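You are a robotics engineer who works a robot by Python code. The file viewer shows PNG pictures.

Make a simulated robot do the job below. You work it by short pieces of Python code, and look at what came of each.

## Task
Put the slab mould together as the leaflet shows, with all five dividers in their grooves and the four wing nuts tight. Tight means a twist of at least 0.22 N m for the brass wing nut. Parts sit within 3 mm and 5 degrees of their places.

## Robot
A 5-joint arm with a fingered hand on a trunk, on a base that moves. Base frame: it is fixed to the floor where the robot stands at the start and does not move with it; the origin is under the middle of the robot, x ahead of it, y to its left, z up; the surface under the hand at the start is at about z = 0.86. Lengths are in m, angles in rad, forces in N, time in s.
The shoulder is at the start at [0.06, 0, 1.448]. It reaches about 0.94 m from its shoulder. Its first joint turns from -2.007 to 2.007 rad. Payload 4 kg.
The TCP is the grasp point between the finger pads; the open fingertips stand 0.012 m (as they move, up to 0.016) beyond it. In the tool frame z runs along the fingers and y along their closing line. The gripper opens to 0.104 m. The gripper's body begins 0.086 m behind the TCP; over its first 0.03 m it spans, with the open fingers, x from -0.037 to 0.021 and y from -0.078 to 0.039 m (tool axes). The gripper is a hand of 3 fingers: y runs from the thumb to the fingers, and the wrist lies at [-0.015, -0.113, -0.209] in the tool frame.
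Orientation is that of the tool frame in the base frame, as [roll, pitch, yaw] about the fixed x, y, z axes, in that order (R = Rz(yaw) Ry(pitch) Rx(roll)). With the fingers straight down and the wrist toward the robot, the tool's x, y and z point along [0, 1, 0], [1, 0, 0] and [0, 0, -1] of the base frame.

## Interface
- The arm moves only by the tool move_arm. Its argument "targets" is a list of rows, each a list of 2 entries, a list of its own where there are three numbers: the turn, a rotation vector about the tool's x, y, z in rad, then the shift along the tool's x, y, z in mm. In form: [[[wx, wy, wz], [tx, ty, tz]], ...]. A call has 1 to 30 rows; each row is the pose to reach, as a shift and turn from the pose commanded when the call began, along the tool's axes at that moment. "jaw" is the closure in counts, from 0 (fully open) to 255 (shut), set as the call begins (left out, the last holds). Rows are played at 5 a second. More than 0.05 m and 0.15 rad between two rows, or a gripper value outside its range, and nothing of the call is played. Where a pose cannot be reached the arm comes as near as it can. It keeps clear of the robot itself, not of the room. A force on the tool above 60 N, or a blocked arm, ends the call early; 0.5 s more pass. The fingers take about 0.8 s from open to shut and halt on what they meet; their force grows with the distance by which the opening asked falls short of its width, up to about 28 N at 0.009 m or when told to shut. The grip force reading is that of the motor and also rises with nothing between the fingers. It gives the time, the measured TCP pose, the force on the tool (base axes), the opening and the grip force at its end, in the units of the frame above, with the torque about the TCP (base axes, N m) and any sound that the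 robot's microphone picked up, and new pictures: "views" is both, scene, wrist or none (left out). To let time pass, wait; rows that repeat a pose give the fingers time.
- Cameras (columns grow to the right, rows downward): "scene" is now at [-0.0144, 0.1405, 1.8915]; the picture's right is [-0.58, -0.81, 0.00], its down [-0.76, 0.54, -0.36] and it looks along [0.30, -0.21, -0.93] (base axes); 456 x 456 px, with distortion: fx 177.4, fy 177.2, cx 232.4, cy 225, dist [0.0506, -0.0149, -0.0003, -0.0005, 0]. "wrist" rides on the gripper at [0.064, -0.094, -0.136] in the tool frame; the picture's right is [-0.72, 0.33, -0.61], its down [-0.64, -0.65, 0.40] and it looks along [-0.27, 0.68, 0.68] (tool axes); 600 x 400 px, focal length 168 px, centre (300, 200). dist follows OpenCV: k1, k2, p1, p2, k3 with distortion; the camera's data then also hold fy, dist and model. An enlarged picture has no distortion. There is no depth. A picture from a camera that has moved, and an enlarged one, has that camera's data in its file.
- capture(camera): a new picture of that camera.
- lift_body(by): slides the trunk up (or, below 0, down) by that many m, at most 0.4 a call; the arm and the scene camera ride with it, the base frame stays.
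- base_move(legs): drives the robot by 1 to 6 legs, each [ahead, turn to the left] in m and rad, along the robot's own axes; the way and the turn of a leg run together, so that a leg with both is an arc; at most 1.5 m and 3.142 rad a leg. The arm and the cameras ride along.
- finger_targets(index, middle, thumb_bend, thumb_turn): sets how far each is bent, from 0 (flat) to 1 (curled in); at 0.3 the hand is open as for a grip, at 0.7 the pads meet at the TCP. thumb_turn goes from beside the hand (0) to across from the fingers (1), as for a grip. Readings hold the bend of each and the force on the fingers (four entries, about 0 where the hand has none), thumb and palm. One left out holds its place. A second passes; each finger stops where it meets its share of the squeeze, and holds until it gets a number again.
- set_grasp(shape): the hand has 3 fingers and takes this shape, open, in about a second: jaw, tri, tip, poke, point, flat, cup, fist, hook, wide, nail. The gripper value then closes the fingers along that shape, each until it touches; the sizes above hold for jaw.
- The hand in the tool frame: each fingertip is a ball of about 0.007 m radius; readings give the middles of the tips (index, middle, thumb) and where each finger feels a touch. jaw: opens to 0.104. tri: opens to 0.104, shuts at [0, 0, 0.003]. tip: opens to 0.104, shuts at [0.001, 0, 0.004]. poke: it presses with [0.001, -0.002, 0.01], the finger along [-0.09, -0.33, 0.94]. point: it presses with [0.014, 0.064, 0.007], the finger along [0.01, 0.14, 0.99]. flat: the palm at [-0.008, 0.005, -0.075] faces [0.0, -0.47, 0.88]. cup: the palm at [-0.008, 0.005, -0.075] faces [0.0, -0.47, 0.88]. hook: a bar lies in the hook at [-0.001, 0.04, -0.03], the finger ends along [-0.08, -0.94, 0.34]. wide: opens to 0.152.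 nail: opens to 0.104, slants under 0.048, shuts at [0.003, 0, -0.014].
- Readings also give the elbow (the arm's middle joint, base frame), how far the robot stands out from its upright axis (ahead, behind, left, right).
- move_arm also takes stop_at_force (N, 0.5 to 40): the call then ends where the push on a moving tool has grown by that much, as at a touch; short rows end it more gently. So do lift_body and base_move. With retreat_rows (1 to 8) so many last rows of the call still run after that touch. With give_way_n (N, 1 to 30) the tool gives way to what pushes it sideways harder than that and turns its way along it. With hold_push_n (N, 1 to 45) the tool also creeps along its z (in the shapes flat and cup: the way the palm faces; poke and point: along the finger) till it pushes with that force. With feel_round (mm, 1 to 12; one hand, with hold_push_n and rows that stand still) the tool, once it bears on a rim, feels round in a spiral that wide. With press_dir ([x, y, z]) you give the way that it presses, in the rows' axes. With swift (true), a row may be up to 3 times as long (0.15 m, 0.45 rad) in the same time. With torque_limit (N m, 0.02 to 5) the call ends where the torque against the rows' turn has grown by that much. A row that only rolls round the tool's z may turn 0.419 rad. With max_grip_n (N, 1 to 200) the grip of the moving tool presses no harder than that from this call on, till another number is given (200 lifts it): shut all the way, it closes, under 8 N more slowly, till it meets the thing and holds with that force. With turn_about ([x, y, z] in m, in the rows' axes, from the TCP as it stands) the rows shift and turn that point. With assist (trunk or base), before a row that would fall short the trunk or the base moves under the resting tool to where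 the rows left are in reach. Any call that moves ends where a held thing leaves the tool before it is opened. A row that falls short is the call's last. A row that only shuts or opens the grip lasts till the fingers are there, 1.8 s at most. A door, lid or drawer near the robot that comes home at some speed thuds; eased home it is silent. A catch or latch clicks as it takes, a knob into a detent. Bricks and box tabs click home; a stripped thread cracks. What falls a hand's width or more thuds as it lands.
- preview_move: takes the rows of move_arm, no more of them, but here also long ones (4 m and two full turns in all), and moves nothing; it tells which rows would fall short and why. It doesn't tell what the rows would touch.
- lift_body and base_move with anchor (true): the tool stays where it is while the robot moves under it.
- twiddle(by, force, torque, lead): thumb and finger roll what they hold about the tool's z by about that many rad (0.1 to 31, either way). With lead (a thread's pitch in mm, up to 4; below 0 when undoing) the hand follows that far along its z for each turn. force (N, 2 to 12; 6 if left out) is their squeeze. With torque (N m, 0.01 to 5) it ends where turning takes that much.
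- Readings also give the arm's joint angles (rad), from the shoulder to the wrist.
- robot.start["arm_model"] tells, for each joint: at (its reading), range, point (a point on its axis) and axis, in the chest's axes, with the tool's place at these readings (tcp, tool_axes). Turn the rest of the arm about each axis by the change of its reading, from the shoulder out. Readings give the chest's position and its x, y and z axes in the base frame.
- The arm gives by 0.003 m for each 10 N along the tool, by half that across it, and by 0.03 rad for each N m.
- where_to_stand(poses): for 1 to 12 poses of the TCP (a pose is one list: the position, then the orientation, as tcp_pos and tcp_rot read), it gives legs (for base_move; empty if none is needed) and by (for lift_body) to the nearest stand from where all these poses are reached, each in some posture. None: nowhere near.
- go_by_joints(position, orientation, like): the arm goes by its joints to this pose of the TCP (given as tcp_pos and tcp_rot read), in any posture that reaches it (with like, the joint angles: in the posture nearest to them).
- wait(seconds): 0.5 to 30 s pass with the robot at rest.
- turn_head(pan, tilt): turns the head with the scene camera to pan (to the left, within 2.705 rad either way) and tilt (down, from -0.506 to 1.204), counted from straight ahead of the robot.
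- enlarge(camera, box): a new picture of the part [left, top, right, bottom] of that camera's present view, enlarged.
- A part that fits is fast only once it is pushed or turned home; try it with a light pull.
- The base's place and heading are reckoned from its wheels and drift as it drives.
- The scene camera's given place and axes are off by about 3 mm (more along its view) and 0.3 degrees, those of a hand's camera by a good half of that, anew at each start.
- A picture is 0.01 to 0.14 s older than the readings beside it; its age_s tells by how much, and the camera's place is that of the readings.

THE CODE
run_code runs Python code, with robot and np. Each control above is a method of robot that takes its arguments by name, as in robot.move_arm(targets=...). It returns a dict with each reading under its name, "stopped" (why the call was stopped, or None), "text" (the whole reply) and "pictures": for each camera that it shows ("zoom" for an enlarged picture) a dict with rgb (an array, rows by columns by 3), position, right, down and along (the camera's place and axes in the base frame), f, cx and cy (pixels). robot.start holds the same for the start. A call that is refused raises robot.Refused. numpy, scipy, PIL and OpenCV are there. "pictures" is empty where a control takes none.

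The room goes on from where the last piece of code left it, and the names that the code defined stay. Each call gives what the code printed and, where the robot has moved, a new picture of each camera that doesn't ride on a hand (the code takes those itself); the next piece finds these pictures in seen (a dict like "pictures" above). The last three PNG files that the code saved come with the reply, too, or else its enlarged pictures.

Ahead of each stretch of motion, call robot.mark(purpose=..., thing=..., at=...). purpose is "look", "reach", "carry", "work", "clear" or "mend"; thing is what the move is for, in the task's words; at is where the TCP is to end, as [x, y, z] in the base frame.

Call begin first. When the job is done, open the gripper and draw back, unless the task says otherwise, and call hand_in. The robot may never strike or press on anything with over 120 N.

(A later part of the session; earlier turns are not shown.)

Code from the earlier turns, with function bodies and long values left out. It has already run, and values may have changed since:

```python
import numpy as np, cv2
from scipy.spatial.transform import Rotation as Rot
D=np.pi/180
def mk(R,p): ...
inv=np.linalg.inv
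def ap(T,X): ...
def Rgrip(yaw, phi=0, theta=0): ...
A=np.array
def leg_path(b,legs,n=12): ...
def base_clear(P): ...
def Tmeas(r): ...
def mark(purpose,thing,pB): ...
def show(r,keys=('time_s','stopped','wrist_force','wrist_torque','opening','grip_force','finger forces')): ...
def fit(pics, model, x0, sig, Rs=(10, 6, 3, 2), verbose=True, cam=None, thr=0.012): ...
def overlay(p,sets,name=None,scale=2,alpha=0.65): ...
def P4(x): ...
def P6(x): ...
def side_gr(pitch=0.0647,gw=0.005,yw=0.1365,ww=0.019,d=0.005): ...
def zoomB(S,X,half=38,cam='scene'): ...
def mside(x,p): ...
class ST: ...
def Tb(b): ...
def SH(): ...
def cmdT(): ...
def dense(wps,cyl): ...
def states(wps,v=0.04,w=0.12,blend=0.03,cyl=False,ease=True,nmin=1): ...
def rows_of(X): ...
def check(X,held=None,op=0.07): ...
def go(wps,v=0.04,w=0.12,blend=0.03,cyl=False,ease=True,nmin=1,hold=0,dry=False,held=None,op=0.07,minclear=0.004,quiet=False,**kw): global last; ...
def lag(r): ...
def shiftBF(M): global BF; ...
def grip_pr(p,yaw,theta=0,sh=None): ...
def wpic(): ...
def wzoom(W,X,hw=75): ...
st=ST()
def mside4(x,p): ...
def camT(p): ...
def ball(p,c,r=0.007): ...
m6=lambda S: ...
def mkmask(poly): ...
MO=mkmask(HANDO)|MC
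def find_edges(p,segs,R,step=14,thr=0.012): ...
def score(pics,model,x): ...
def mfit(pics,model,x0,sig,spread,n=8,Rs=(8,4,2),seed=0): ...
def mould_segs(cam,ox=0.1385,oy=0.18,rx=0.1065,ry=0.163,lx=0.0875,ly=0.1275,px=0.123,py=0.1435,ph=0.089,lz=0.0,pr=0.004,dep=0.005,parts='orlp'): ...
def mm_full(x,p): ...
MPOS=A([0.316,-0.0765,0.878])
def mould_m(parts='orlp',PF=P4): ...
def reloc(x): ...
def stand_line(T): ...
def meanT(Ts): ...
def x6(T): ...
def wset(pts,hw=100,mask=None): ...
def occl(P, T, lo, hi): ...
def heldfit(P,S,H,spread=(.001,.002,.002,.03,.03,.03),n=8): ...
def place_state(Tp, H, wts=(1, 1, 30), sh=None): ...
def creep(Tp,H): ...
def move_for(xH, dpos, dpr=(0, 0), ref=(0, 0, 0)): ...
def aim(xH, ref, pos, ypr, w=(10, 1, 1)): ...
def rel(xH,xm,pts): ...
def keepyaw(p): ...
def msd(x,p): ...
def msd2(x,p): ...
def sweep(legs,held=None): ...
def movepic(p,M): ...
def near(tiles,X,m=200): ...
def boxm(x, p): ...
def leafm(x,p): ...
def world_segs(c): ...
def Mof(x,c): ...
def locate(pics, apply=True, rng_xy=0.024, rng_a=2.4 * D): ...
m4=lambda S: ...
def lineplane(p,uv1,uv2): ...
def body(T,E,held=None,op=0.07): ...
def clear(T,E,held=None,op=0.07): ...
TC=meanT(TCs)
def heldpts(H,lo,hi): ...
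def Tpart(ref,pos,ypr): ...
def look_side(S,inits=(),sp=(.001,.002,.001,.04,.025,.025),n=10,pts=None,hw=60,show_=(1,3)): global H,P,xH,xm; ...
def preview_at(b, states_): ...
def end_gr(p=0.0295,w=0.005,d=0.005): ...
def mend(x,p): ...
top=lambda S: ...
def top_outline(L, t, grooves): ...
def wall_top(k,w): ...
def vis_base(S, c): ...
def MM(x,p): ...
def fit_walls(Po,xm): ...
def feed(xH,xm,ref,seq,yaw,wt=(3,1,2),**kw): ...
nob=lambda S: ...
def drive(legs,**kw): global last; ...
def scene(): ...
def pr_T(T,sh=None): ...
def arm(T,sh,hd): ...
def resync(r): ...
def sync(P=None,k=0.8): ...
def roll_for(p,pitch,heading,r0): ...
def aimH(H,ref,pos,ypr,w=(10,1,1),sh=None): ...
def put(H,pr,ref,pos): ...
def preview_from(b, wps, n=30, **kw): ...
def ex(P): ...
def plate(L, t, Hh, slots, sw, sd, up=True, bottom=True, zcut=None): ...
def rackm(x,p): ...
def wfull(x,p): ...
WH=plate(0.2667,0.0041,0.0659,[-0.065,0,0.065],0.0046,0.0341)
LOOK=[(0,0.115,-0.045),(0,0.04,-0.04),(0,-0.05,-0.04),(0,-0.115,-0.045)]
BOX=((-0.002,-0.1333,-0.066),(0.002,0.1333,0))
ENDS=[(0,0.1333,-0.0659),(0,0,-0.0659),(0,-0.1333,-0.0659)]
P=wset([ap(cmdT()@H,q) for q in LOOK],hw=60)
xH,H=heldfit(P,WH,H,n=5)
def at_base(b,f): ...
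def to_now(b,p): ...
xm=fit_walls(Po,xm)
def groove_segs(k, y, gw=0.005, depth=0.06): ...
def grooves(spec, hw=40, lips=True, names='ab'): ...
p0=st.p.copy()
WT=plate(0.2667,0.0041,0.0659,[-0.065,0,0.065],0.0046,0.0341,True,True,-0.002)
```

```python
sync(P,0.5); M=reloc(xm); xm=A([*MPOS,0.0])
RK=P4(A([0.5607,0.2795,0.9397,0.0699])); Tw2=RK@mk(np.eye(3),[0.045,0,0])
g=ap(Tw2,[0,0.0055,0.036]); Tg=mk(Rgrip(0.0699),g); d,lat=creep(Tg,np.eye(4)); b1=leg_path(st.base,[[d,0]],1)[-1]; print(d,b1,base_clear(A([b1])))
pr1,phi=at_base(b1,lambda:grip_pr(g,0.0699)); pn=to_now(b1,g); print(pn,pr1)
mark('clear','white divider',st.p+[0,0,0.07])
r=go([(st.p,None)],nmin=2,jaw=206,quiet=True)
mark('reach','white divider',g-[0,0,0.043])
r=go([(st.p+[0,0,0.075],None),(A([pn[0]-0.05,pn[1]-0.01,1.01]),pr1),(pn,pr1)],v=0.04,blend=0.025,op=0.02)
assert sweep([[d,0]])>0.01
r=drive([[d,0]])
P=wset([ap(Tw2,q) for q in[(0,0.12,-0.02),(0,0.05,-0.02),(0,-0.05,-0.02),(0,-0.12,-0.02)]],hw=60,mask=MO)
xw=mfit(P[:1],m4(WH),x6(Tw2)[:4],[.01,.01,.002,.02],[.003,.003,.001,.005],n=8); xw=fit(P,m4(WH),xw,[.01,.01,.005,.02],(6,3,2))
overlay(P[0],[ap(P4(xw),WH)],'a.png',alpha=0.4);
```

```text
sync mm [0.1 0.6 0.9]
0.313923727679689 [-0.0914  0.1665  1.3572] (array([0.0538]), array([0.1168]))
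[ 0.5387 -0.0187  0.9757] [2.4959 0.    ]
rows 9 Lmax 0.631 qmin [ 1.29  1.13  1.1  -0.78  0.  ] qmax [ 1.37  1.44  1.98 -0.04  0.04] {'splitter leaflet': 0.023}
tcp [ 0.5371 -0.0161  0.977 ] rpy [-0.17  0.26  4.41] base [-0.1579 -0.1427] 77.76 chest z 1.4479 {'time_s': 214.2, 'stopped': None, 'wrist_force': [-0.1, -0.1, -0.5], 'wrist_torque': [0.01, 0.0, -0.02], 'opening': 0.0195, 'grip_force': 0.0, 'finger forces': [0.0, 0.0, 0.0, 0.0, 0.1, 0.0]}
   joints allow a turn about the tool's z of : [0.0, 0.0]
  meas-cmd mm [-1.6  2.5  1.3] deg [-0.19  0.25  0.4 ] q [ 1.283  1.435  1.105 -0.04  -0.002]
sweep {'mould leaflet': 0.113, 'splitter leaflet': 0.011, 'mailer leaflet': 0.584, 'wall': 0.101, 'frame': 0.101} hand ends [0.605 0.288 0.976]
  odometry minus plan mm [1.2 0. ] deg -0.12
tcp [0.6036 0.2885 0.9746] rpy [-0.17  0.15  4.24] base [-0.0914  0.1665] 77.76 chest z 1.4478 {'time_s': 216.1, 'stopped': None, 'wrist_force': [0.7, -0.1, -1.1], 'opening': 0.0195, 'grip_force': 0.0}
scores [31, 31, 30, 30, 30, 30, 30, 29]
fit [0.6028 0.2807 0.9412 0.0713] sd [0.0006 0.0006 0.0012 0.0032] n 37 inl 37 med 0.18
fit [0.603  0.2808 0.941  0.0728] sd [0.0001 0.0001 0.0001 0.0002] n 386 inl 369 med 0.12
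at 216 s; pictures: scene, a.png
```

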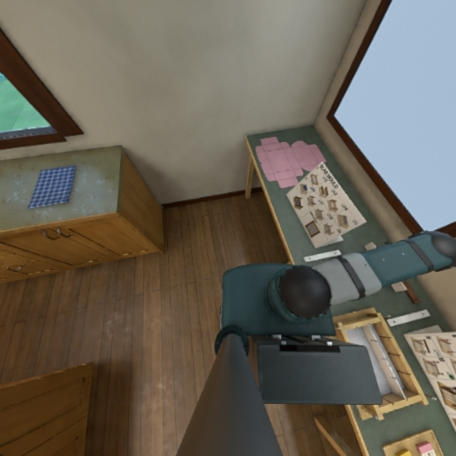

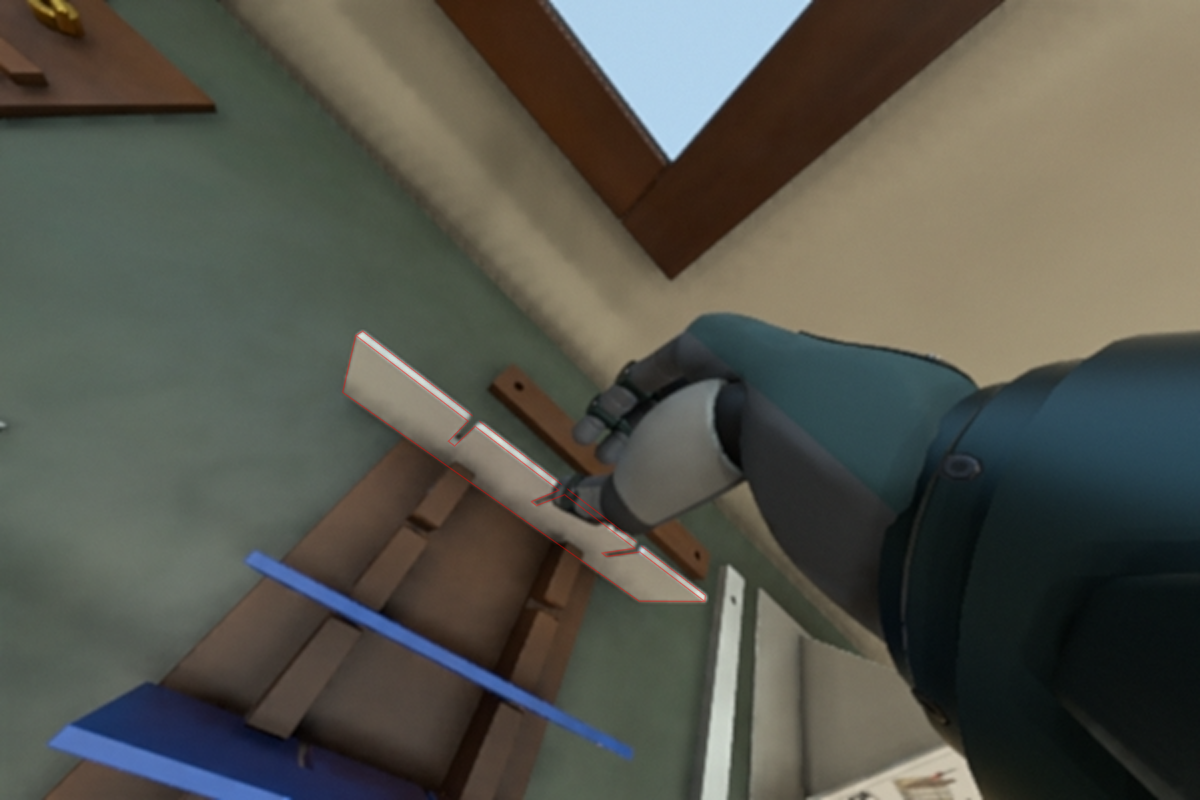

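```python
Tw2=P4(xw); sync(P,0.6)
g=ap(Tw2,[0.0003,0.0053,-0.0075]); pr,phi=grip_pr(g,xw[3]-2*D,5*D); print(g,phi/D)
r=go([(g+[0,0,0.018],pr),(g,pr)],v=0.016,blend=0.006,op=0.02)
r=go([(st.p,None)],jaw=255,max_grip_n=12,quiet=True); show(r); print(r['fingertips'])
H=inv(Tmeas(r))@Tw2
tgt=MPOS+[-0.0305,0,0]; mark('carry','white divider',tgt+[0,0,0.06])
Tp=Tpart((0,0,0),tgt+[0,0,0.066],(0,0.3,0)); d,lat=creep(Tp,H)
b1=leg_path(st.base,[[d,0]],1)[-1]; print(d,b1,base_clear(A([b1])))
p1,pr1=at_base(b1,lambda:aimH(H,ENDS[1],tgt+[0,0,0.095],(0,0,0))); pn=to_now(b1,p1); print(pn)
HP=heldpts(H,*BOX)
r=go([(st.p+[0,0,0.045],None),(st.p+[-0.005,0,0.092],None),(pn,pr1)],v=0.03,blend=0.015,held=HP,op=0.004)
P=wset([ap(cmdT()@H,q) for q in LOOK],hw=60); xH,H=heldfit(P,WH,H,n=5)
d,lat=creep(Tp,H); print(d,sweep([[d,0]],HP))
overlay(P[0],[ap(P6(xH),WH)],'a.png',alpha=0.4);
```

```text
sync mm [-1.8  0.7  0.1]
[0.603  0.2861 0.9335] 1.3231793041050544
rows 5 Lmax 0.636 qmin [ 1.29  1.45  1.06 -0.2   0.01] qmax [ 1.29  1.55  1.12 -0.08  0.03] {}
tcp [0.6004 0.2843 0.9335] rpy [ 1.21 -4.79  2.43] base [-0.0916  0.1632] 77.75 chest z 1.4479 {'time_s': 217.6, 'stopped': None, 'wrist_force': [-0.2, 0.0, -0.3], 'wrist_torque': [0.02, 0.02, 0.0], 'opening': 0.0195, 'grip_force': 0.0, 'finger forces': [0.0, 0.1, 0.1, 0.0, 0.0, 0.0]}
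   joints allow a turn about the tool's z of : [0.0, 0.0]
  meas-cmd mm [-2.5 -1.8  0. ] deg [-0.12  0.21  0.25] q [ 1.288  1.545  1.063 -0.197  0.033]
tcp [0.6007 0.2842 0.9331] rpy [ 1.21 -4.79  2.43] base [-0.0916  0.163 ] 77.75 chest z 1.4478 {'time_s': 218.9, 'stopped': None, 'wrist_force': [0.2, 0.0, -0.2], 'wrist_torque': [0.0, 0.02, -0.01], 'opening': 0.0007, 'grip_force': 11.8, 'finger forces': [6.8, 3.3, 0.1, 0.1, 10.2, 0.0]}
   mean force : [0.04, 0.0, 0.01]
   touch : [[0.0058, 0.0022, 0.0035], [-0.0108, 0.0022, 0.0029], [0.0008, -0.0017, 0.0032]]
   joints allow a turn about the tool's z of : [0.0, 0.0]
[[0.0064, 0.0058, 0.004], [-0.0108, 0.0072, 0.004], [-0.0002, -0.0074, 0.0034]]
-0.322098415917481 [-0.1597 -0.1483  1.3572] (array([0.2499]), array([0.1851]))
aim [ 0.2834 -0.0732  1.0311] [2.412 0.038] part ypr [ 0.    0.27 -0.  ]
[0.3517 0.2416 1.0311]
rows 14 Lmax 0.631 qmin [ 1.29  1.04  1.1  -0.87  0.03] qmax [ 1.36  1.51  2.24 -0.2   0.04] {'mould leaflet': 0.082}
tcp [0.3496 0.2395 1.0303] rpy [ 1.44 -5.02 -1.5 ] base [-0.0917  0.1629] 77.75 chest z 1.4479 {'time_s': 222.1, 'stopped': None, 'wrist_force': [0.8, 0.3, -1.0], 'wrist_torque': [-0.02, -0.02, -0.04], 'opening': 0.0003, 'grip_force': 11.9, 'finger forces': [6.9, 3.3, 0.1, 0.1, 10.2, 0.1]}
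   touch : [[0.0061, 0.0026, 0.0036], [-0.0121, 0.0022, 0.0025], [-0.0001, -0.0021, 0.0027]]
   joints allow a turn about the tool's z of : [0.0, 0.0]
  meas-cmd mm [-2.1 -2.  -0.8] deg [-0.04 -0.24  0.26] q [ 1.354  1.044  2.243 -0.878  0.035]
scores [161, 158, 133, 55, 35]
fit [ 0.3498  0.2372  1.0365 -0.0334 -0.0076  0.0006] sd [0.0001 0.0001 0.0001 0.0007 0.0012 0.001 ] n 273 inl 202 med 0.37
  in-hand change mm [-0.8  0.4 -3.4] deg [-0.54  0.27 -2.12]  part yaw,roll,pitch [-1.91 -0.44  0.03]
sweep {'mould leaflet': 0.094, 'splitter leaflet': 0.235, 'mailer leaflet': 0.477, 'wall': 0.358, 'frame': 0.362} hand ends [ 0.279 -0.095  1.031]
-0.3441738785377115 0.094
at 222 s; pictures: scene, a.png
```

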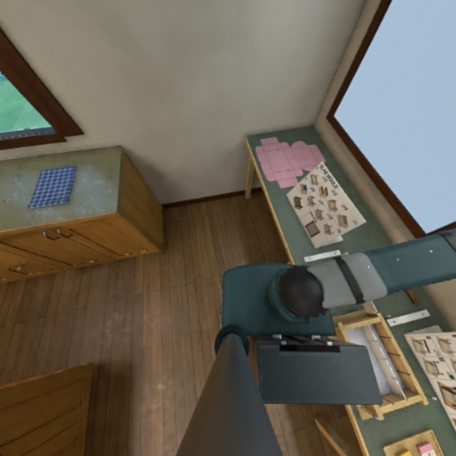

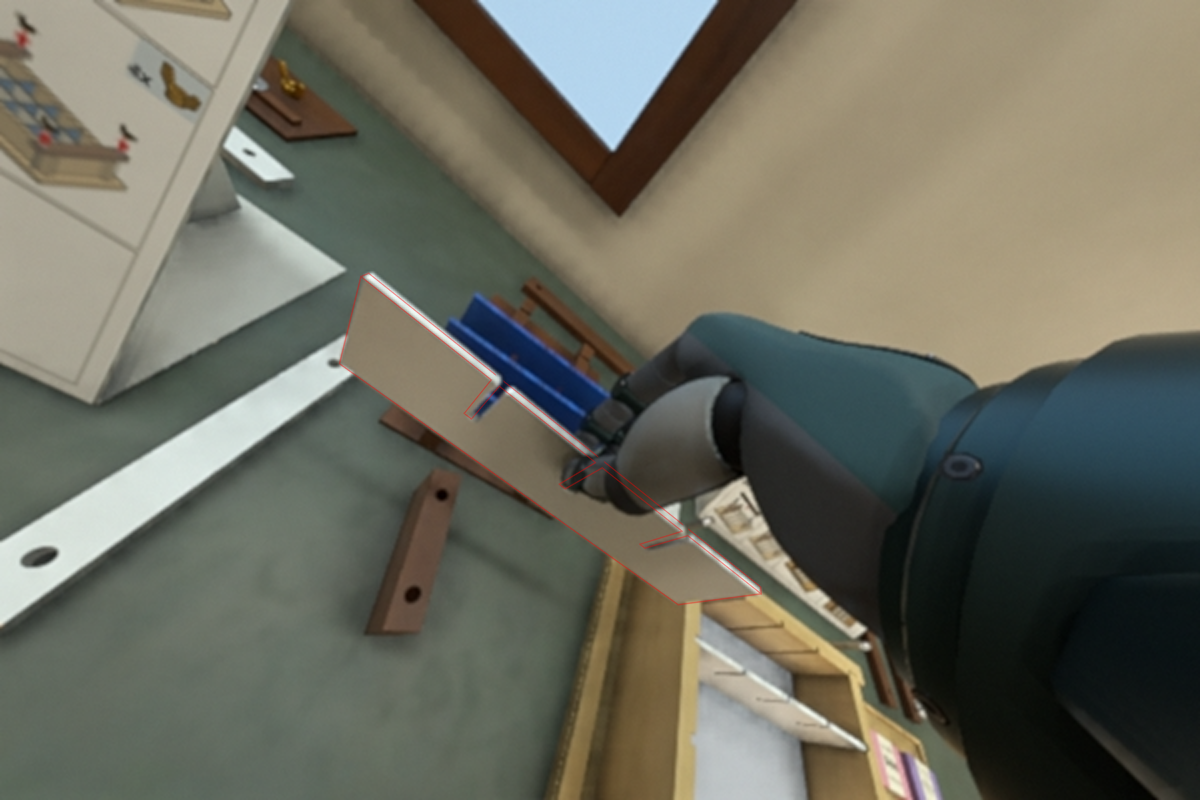

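```python
src='''
def look_held(S,n=12,sp=(.002,.002,.002,.03,.02,.03),hw=60,name='a.png',pts=None):
    global P,xH,H
    Tp=cmdT()@H; P=wset([ap(Tp,q) for q in (pts or LOOK)],hw=hw); Tw=camT(P[0])@inv(TC); rng=np.random.default_rng(1); c=[]
    for i in range(n):
        x=fit(P[:1],m6(S),x6(Tw@H)+(i>0)*rng.normal(size=6)*A(sp),[.01,.01,.01,.05,.05,.1],(9,5,2),verbose=False); c.append((score(P[:1],m6(S),x),x))
    c.sort(key=lambda t:-t[0]); b=[]
    for s,x in c[:3]:
        x=fit(P,m6(S),x,[.01,.01,.01,.05,.05,.1],(9,5,2),verbose=False); b.append((score(P,m6(S),x),x))
    xH=fit(P,m6(S),max(b,key=lambda t:t[0])[1],[.01,.01,.01,.05,.05,.1],(3,2)); Hn=inv(Tw)@P6(xH); d=inv(H)@Hn; H=Hn
    print('  scores',[int(t[0]) for t in b],'in-hand change mm',(d[:3,3]*1000).round(1),'deg',(Rot.from_matrix(d[:3,:3]).as_rotvec()/D).round(2),'ypr',(xH[3:]/D).round(2))
    if name: overlay(P[0],[ap(P6(xH),S)],name,alpha=0.4)
'''
exec(src); open('lib17.py','w').write(src)
look_held(WH); print(H[:3,3]); d,lat=creep(Tp,H); print(d,sweep([[d,0]],HP))
```

```text
fit [ 0.348   0.2336  1.0381 -0.014   0.0281 -0.013 ] sd [0.0001 0.     0.0001 0.0006 0.0007 0.0008] n 430 inl 381 med 0.21
  scores [312, 312, 312] in-hand change mm [-1.7 -3.7  1.5] deg [ 2.05 -0.76  1.12] ypr [-0.8   1.61 -0.74]
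[-0.0067  0.0002 -0.0062]
sweep {'mould leaflet': 0.094, 'splitter leaflet': 0.235, 'mailer leaflet': 0.502, 'wall': 0.358, 'frame': 0.362} hand ends [ 0.285 -0.064  1.031]
-0.3122626652826067 0.094
at 222 s; pictures: a.png
```

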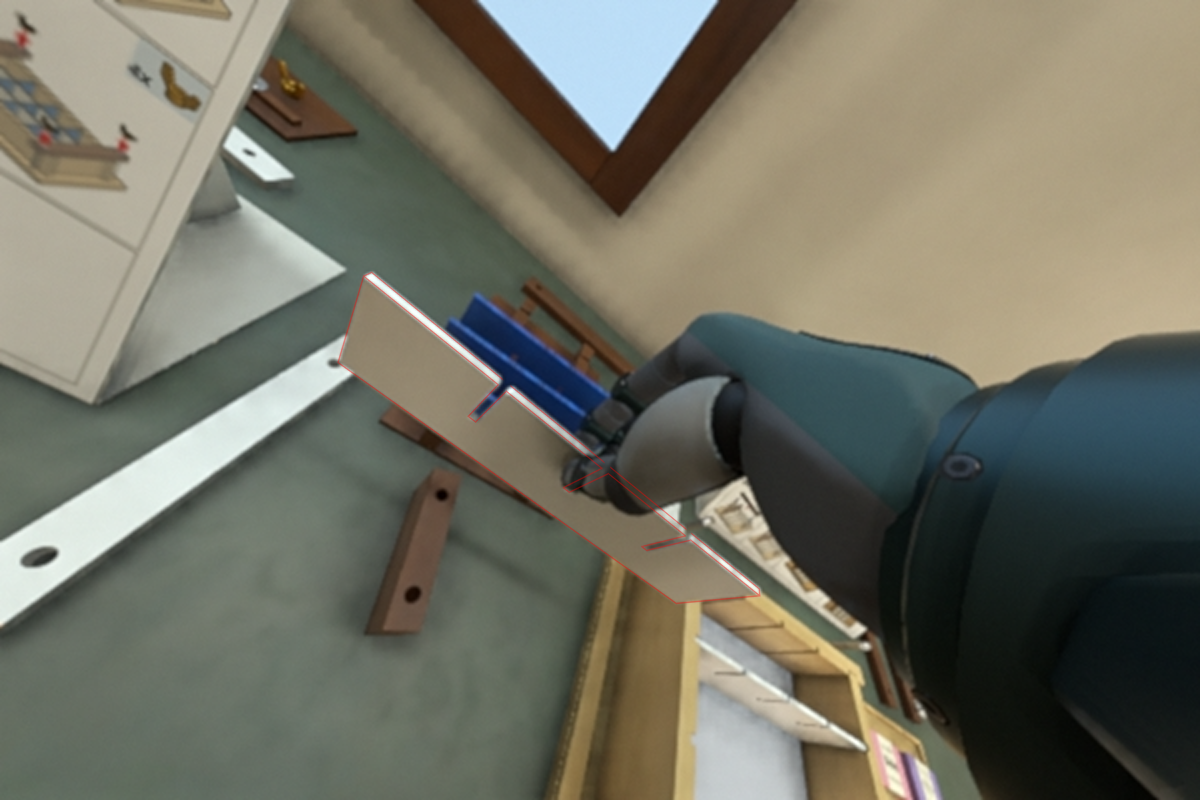

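```python
EXTRA=[ap(P4([0.0295,-0.0003,0.0668,0]),plate(0.256,0.0041,0.0659,[-0.065,0,0.065],0.0046,0.0341,True,False,-0.002))]
r=drive([[-0.318,0]])
look_side(WH,show_=(),n=6); G=grooves([('L',0.03),('R',-0.03)]); overlay(P[0],[MM(xm,P[0]),ap(P6(xH),WH)],'c.png',alpha=0.4);
```

```text
odometry minus plan mm [-1.9 -1.5] deg -0.17
tcp [ 0.284  -0.0676  1.0319] rpy [ 1.44 -4.96 -1.33] base [-0.1589 -0.1443] 77.76 chest z 1.449 {'time_s': 224.1, 'stopped': None, 'wrist_force': [-0.5, -0.9, -1.1], 'opening': 0.0009, 'grip_force': 11.6}
   touch : [[0.0053, 0.0025, 0.0029], [-0.012, 0.0022, 0.0033], [-0.0003, -0.0029, 0.0036]]
fit [ 0.2841 -0.0742  1.0392 -0.0335  0.0337 -0.0193] sd [0.0001 0.0001 0.0001 0.0005 0.0006 0.0006] n 418 inl 385 med 0.13
  in-hand change mm [-0.5 -0.7  0.4] deg [ 0.1  -0.51 -1.32]
fit [ 0.3178 -0.072   0.8787  0.0007] sd [0.0001 0.     0.0001 0.0005] n 318 inl 253 med 0.35
  rel mould mm [[-27.9, 133.1, 99.1], [-32.4, -0.1, 94.6], [-36.8, -133.2, 90.1]] ypr [-1.96  1.93 -1.11]
  grooves [[-30.2, 133.7, 69.2], [-30.3, -134.4, 69.2]]
at 224 s; pictures: scene, a.png, b.png, c.png
```

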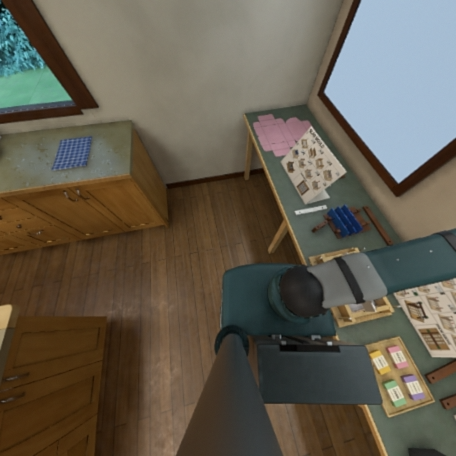

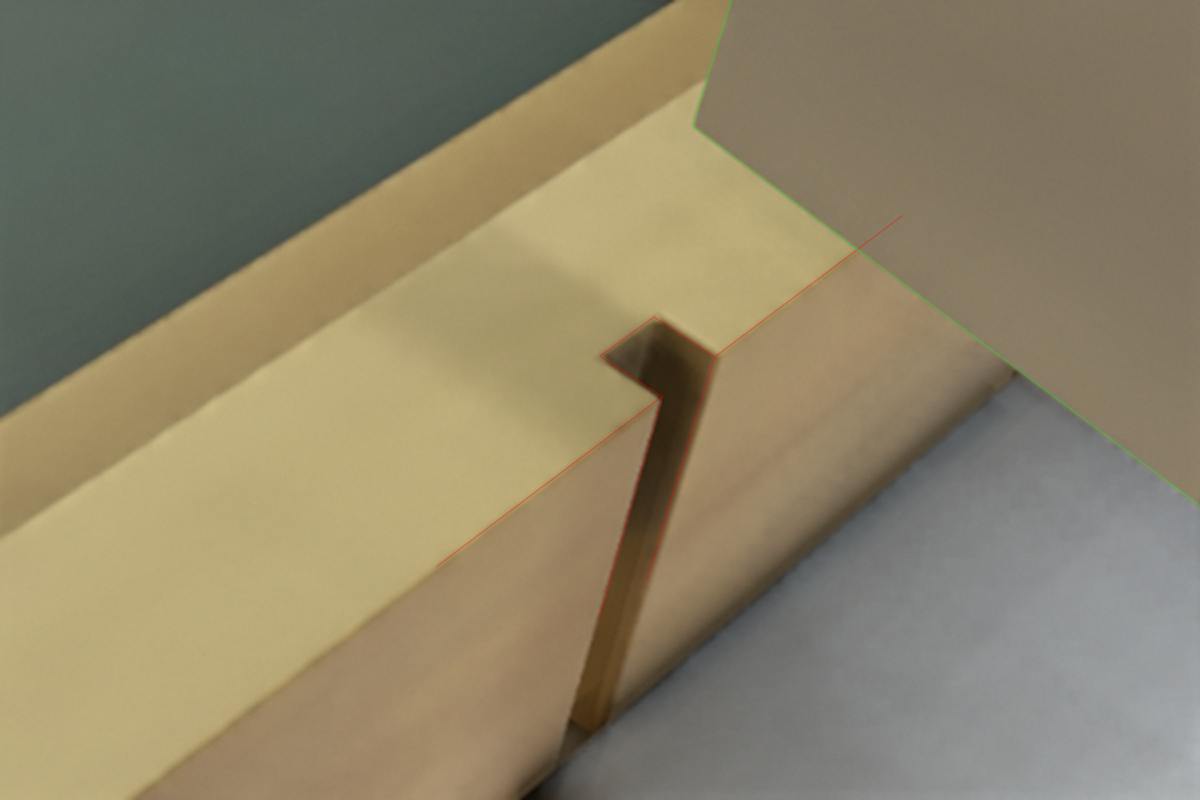

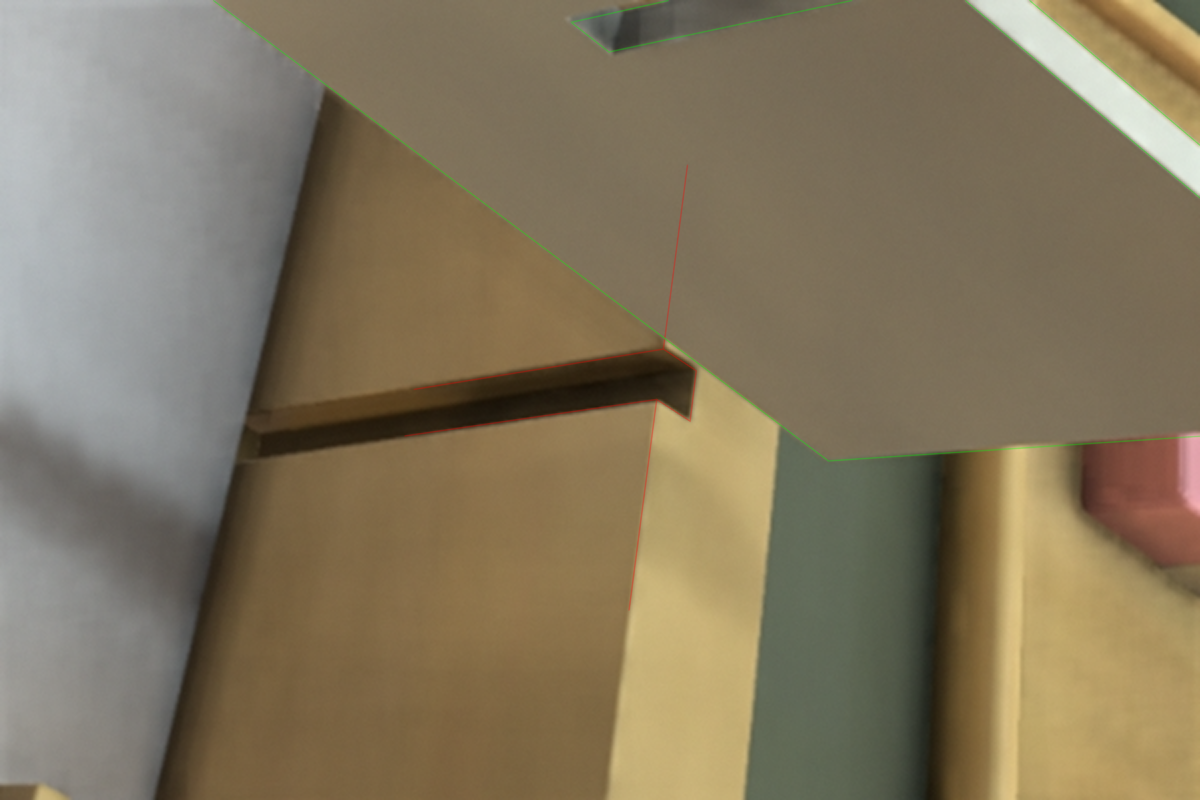

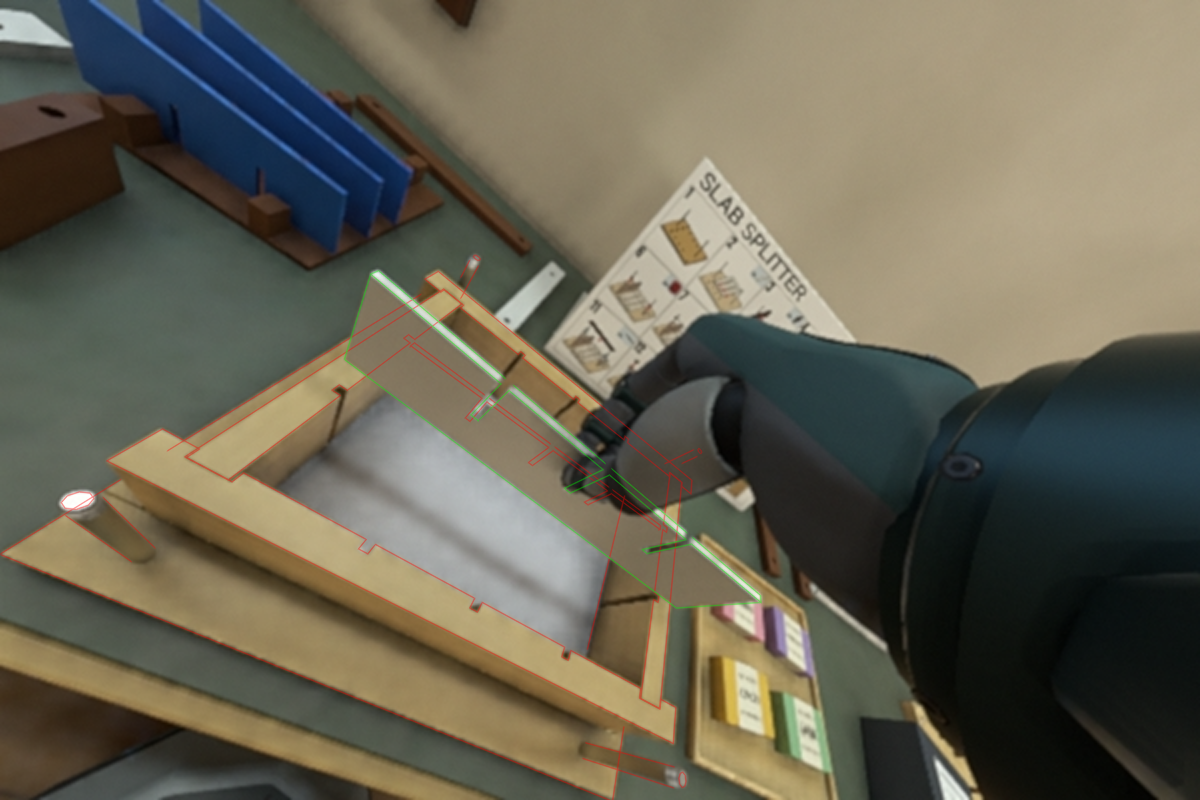

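```python
r=feed(xH,xm,ENDS[2],[(-30.3,-133.6,72.5,0,-0.2)],0.0,wt=(6,0.1,2),v=0.008,w=0.025,op=0.004)
look_side(WH,show_=(),n=4); G=grooves([('L',0.03),('R',-0.03)])
```

```text
ypr [ 0.   0.5 -0.2]
rows 3 Lmax 0.388 qmin [ 1.35  1.07  2.18 -0.87  0.  ] qmax [ 1.36  1.11  2.22 -0.86  0.03] {}
tcp [ 0.2882 -0.0653  1.0097] rpy [-0.06 -4.1   0.58] base [-0.1585 -0.1434] 77.76 chest z 1.4491 {'time_s': 225.0, 'stopped': None, 'wrist_force': [-0.5, 0.1, -1.1], 'wrist_torque': [0.01, -0.01, 0.02], 'opening': 0.0009, 'grip_force': 11.7, 'finger forces': [6.8, 3.5, 0.0, 0.0, 10.4, 0.0]}
   touch : [[0.005, 0.0023, 0.0028], [-0.012, 0.0017, 0.0028], [-0.0002, -0.0023, 0.0028]]
   joints allow a turn about the tool's z of : [0.0, 0.0]
  meas-cmd mm [ 1.1  2.7 -0.4] deg [-0.09 -0.23  0.29] q [ 1.347  1.103  2.185 -0.864 -0.003]
fit [ 0.2873 -0.0723  1.0191 -0.0019  0.006  -0.0047] sd [0.0001 0.0001 0.0001 0.0004 0.0006 0.0007] n 415 inl 380 med 0.15
  in-hand change mm [ 0.2  0.2 -0.2] deg [ 0.05  0.01 -0.1 ]
fit [ 0.3171 -0.0719  0.8798  0.0004] sd [0.0001 0.     0.0001 0.0005] n 308 inl 255 med 0.32
  rel mould mm [[-29.2, 133.3, 74.2], [-29.5, -0.0, 73.4], [-29.8, -133.3, 72.6]] ypr [-0.13  0.34 -0.27]
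  grooves [[-30.2, 133.8, 69.2], [-30.4, -134.5, 69.2]]
at 225 s; pictures: scene, a.png, b.png
```

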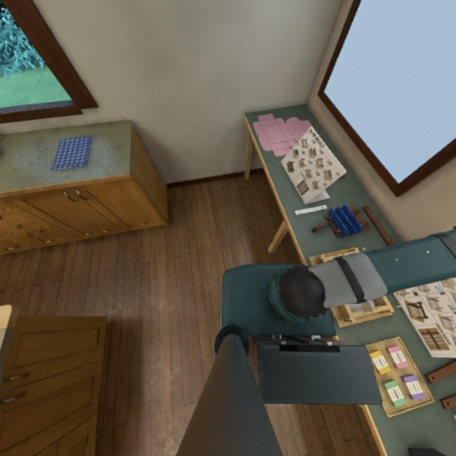

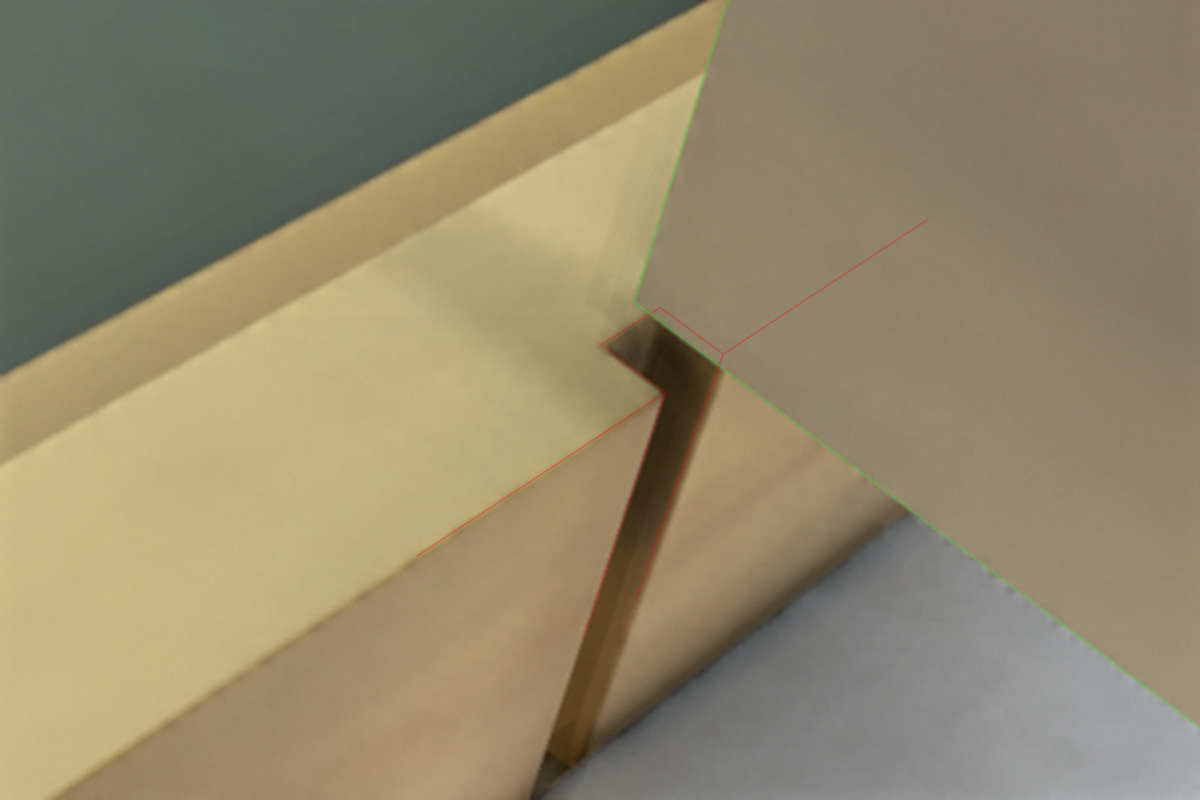

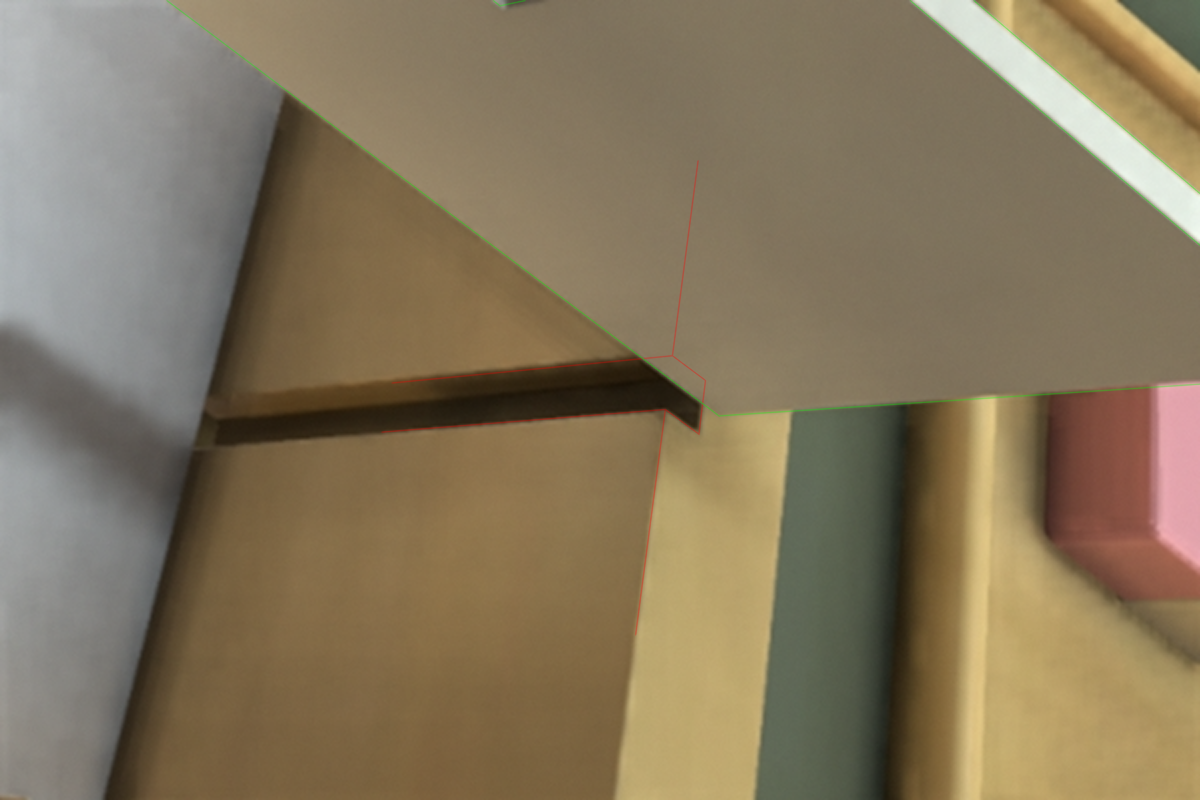

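```python
r=feed(xH,xm,ENDS[1],[(-30.3,-0.4,71.6,0,-0.2),(-30.3,-0.4,63,0,-0.1)],-0.03,wt=(6,0.1,2),v=0.003,w=0.02,op=0.004,stop_at_force=4)
look_side(WH,show_=(),n=4); G=grooves([('L',0.03),('R',-0.03)])
```

```text
ypr [-0.   0.2 -0.2]   ypr [-0.   0.2 -0.1]
rows 4 Lmax 0.394 qmin [ 1.35  1.11  2.16 -0.87 -0.  ] qmax [ 1.35  1.14  2.18 -0.86 -0.  ] {}
tcp [ 0.2869 -0.0648  1.0001] rpy [-0.06 -4.1   0.58] base [-0.1577 -0.1421] 77.76 chest z 1.4482 {'time_s': 226.2, 'stopped': None, 'wrist_force': [-0.1, -0.4, 0.0], 'wrist_torque': [0.01, -0.03, 0.0], 'opening': 0.0009, 'grip_force': 12.1, 'finger forces': [7.2, 3.5, 0.0, 0.1, 10.8, 0.0]}
   touch : [[0.0048, 0.0019, 0.0035], [-0.0113, 0.0019, 0.0031], [0.0002, -0.0017, 0.0033]]
   joints allow a turn about the tool's z of : [0.0, 0.0]
  meas-cmd mm [0.3 3.5 0.4] deg [ 0.02 -0.4   0.19] q [ 1.347  1.136  2.162 -0.876 -0.002]
fit [ 0.2872 -0.0712  1.0068 -0.0001  0.0484 -0.0058] sd [0.0001 0.0001 0.0001 0.0005 0.0006 0.0007] n 414 inl 372 med 0.17
  in-hand change mm [ 0.1 -0.4 -0.4] deg [ 2.41 -0.01  0.12]
fit [ 0.3174 -0.0708  0.8783 -0.0001] sd [0.     0.     0.     0.0005] n 311 inl 267 med 0.28
  rel mould mm [[-29.8, 136.0, 69.1], [-29.7, 2.8, 62.6], [-29.7, -130.3, 56.2]] ypr [-0.    2.77 -0.33]
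  grooves [[-30.1, 133.8, 69.2], [-30.3, -134.6, 69.2]]
at 226 s; pictures: scene, a.png, b.png
```

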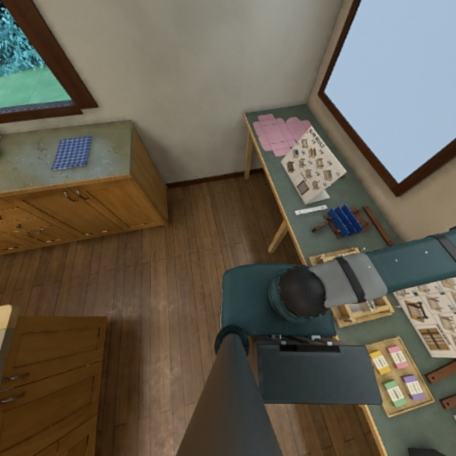

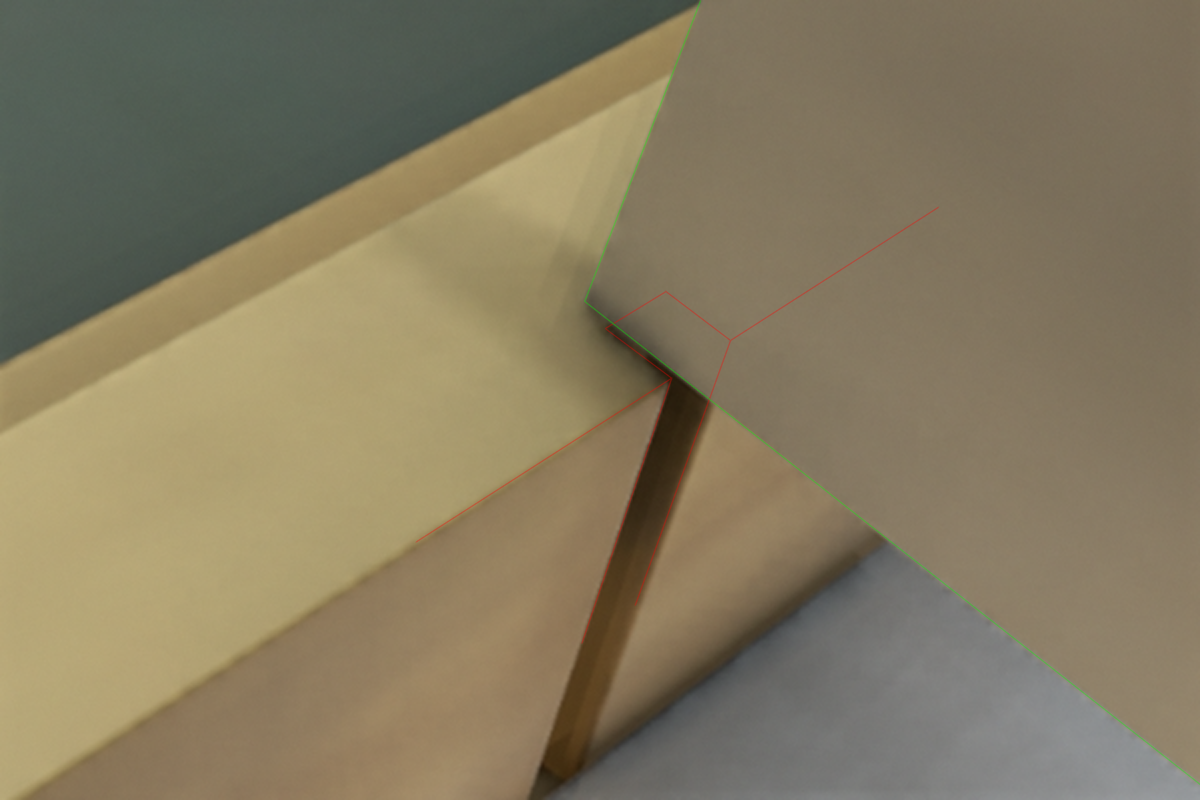

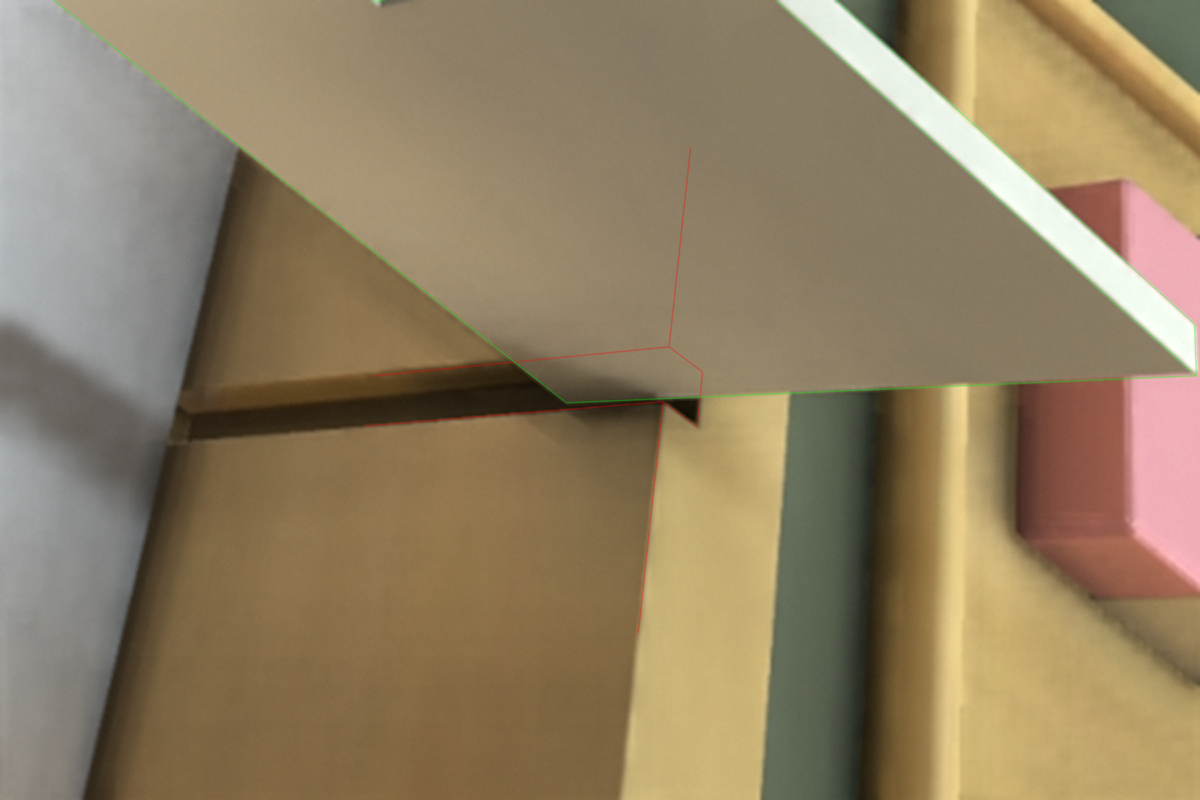

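```python
p0=st.p.copy()
r=go([(p0+[-0.0003,-0.0034,0.0004],None),(p0+[-0.0003,-0.0034,-0.008],None)],v=0.002,blend=0,ease=False,op=0.004,stop_at_force=4)
look_side(WH,show_=(),n=4); G=grooves([('L',0.03),('R',-0.03)])
```

```text
rows 6 Lmax 0.398 qmin [ 1.36  1.13  2.14 -0.87 -0.  ] qmax [ 1.36  1.16  2.16 -0.86 -0.  ] {}
tcp [ 0.2865 -0.0687  0.9944] rpy [-0.17 -3.82  0.36] base [-0.1579 -0.1418] 77.76 chest z 1.4481 {'time_s': 228.1, 'stopped': "stopped in row 6: the force on the tool changed by as much as was asked; the commanded pose now lies on the row's line, as far along as the tool got", 'wrist_force': [1.5, 1.7, -1.2], 'wrist_torque': [0.01, -0.03, 0.01], 'opening': 0.0009, 'grip_force': 12.2, 'finger forces': [6.7, 4.0, 0.0, 0.1, 10.8, 0.0]}
   touch : [[0.0047, 0.002, 0.0029], [-0.0104, 0.0014, 0.0038], [0.0007, -0.0025, 0.0036]]
   joints allow a turn about the tool's z of : [0.0, 0.0]
   stopped in row 6 : the force on the tool changed by as much as was asked; the commanded pose now lies on the row's line, as far along as the tool got
  meas-cmd mm [0. 0. 0.] deg [-0.08 -0.   -0.01] q [ 1.356  1.155  2.15  -0.874 -0.003]
fit [ 0.2864 -0.0749  1.0012  0.0006  0.0299 -0.0142] sd [0.0001 0.0001 0.0001 0.0004 0.0006 0.0006] n 418 inl 391 med 0.14
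  in-hand change mm [-0.1  0.4  0.2] deg [-0.9  -0.7   0.49]
fit [ 0.3172 -0.0719  0.879   0.0035] sd [0.     0.     0.     0.0004] n 367 inl 297 med 0.37
  rel mould mm [[-29.5, 132.3, 60.3], [-29.9, -0.9, 56.3], [-30.2, -134.2, 52.4]] ypr [-0.17  1.71 -0.81]
  grooves [[-29.4, 134.2, 69.2], [-30.4, -134.5, 69.2]]
at 228 s; pictures: scene, a.png, b.png
```

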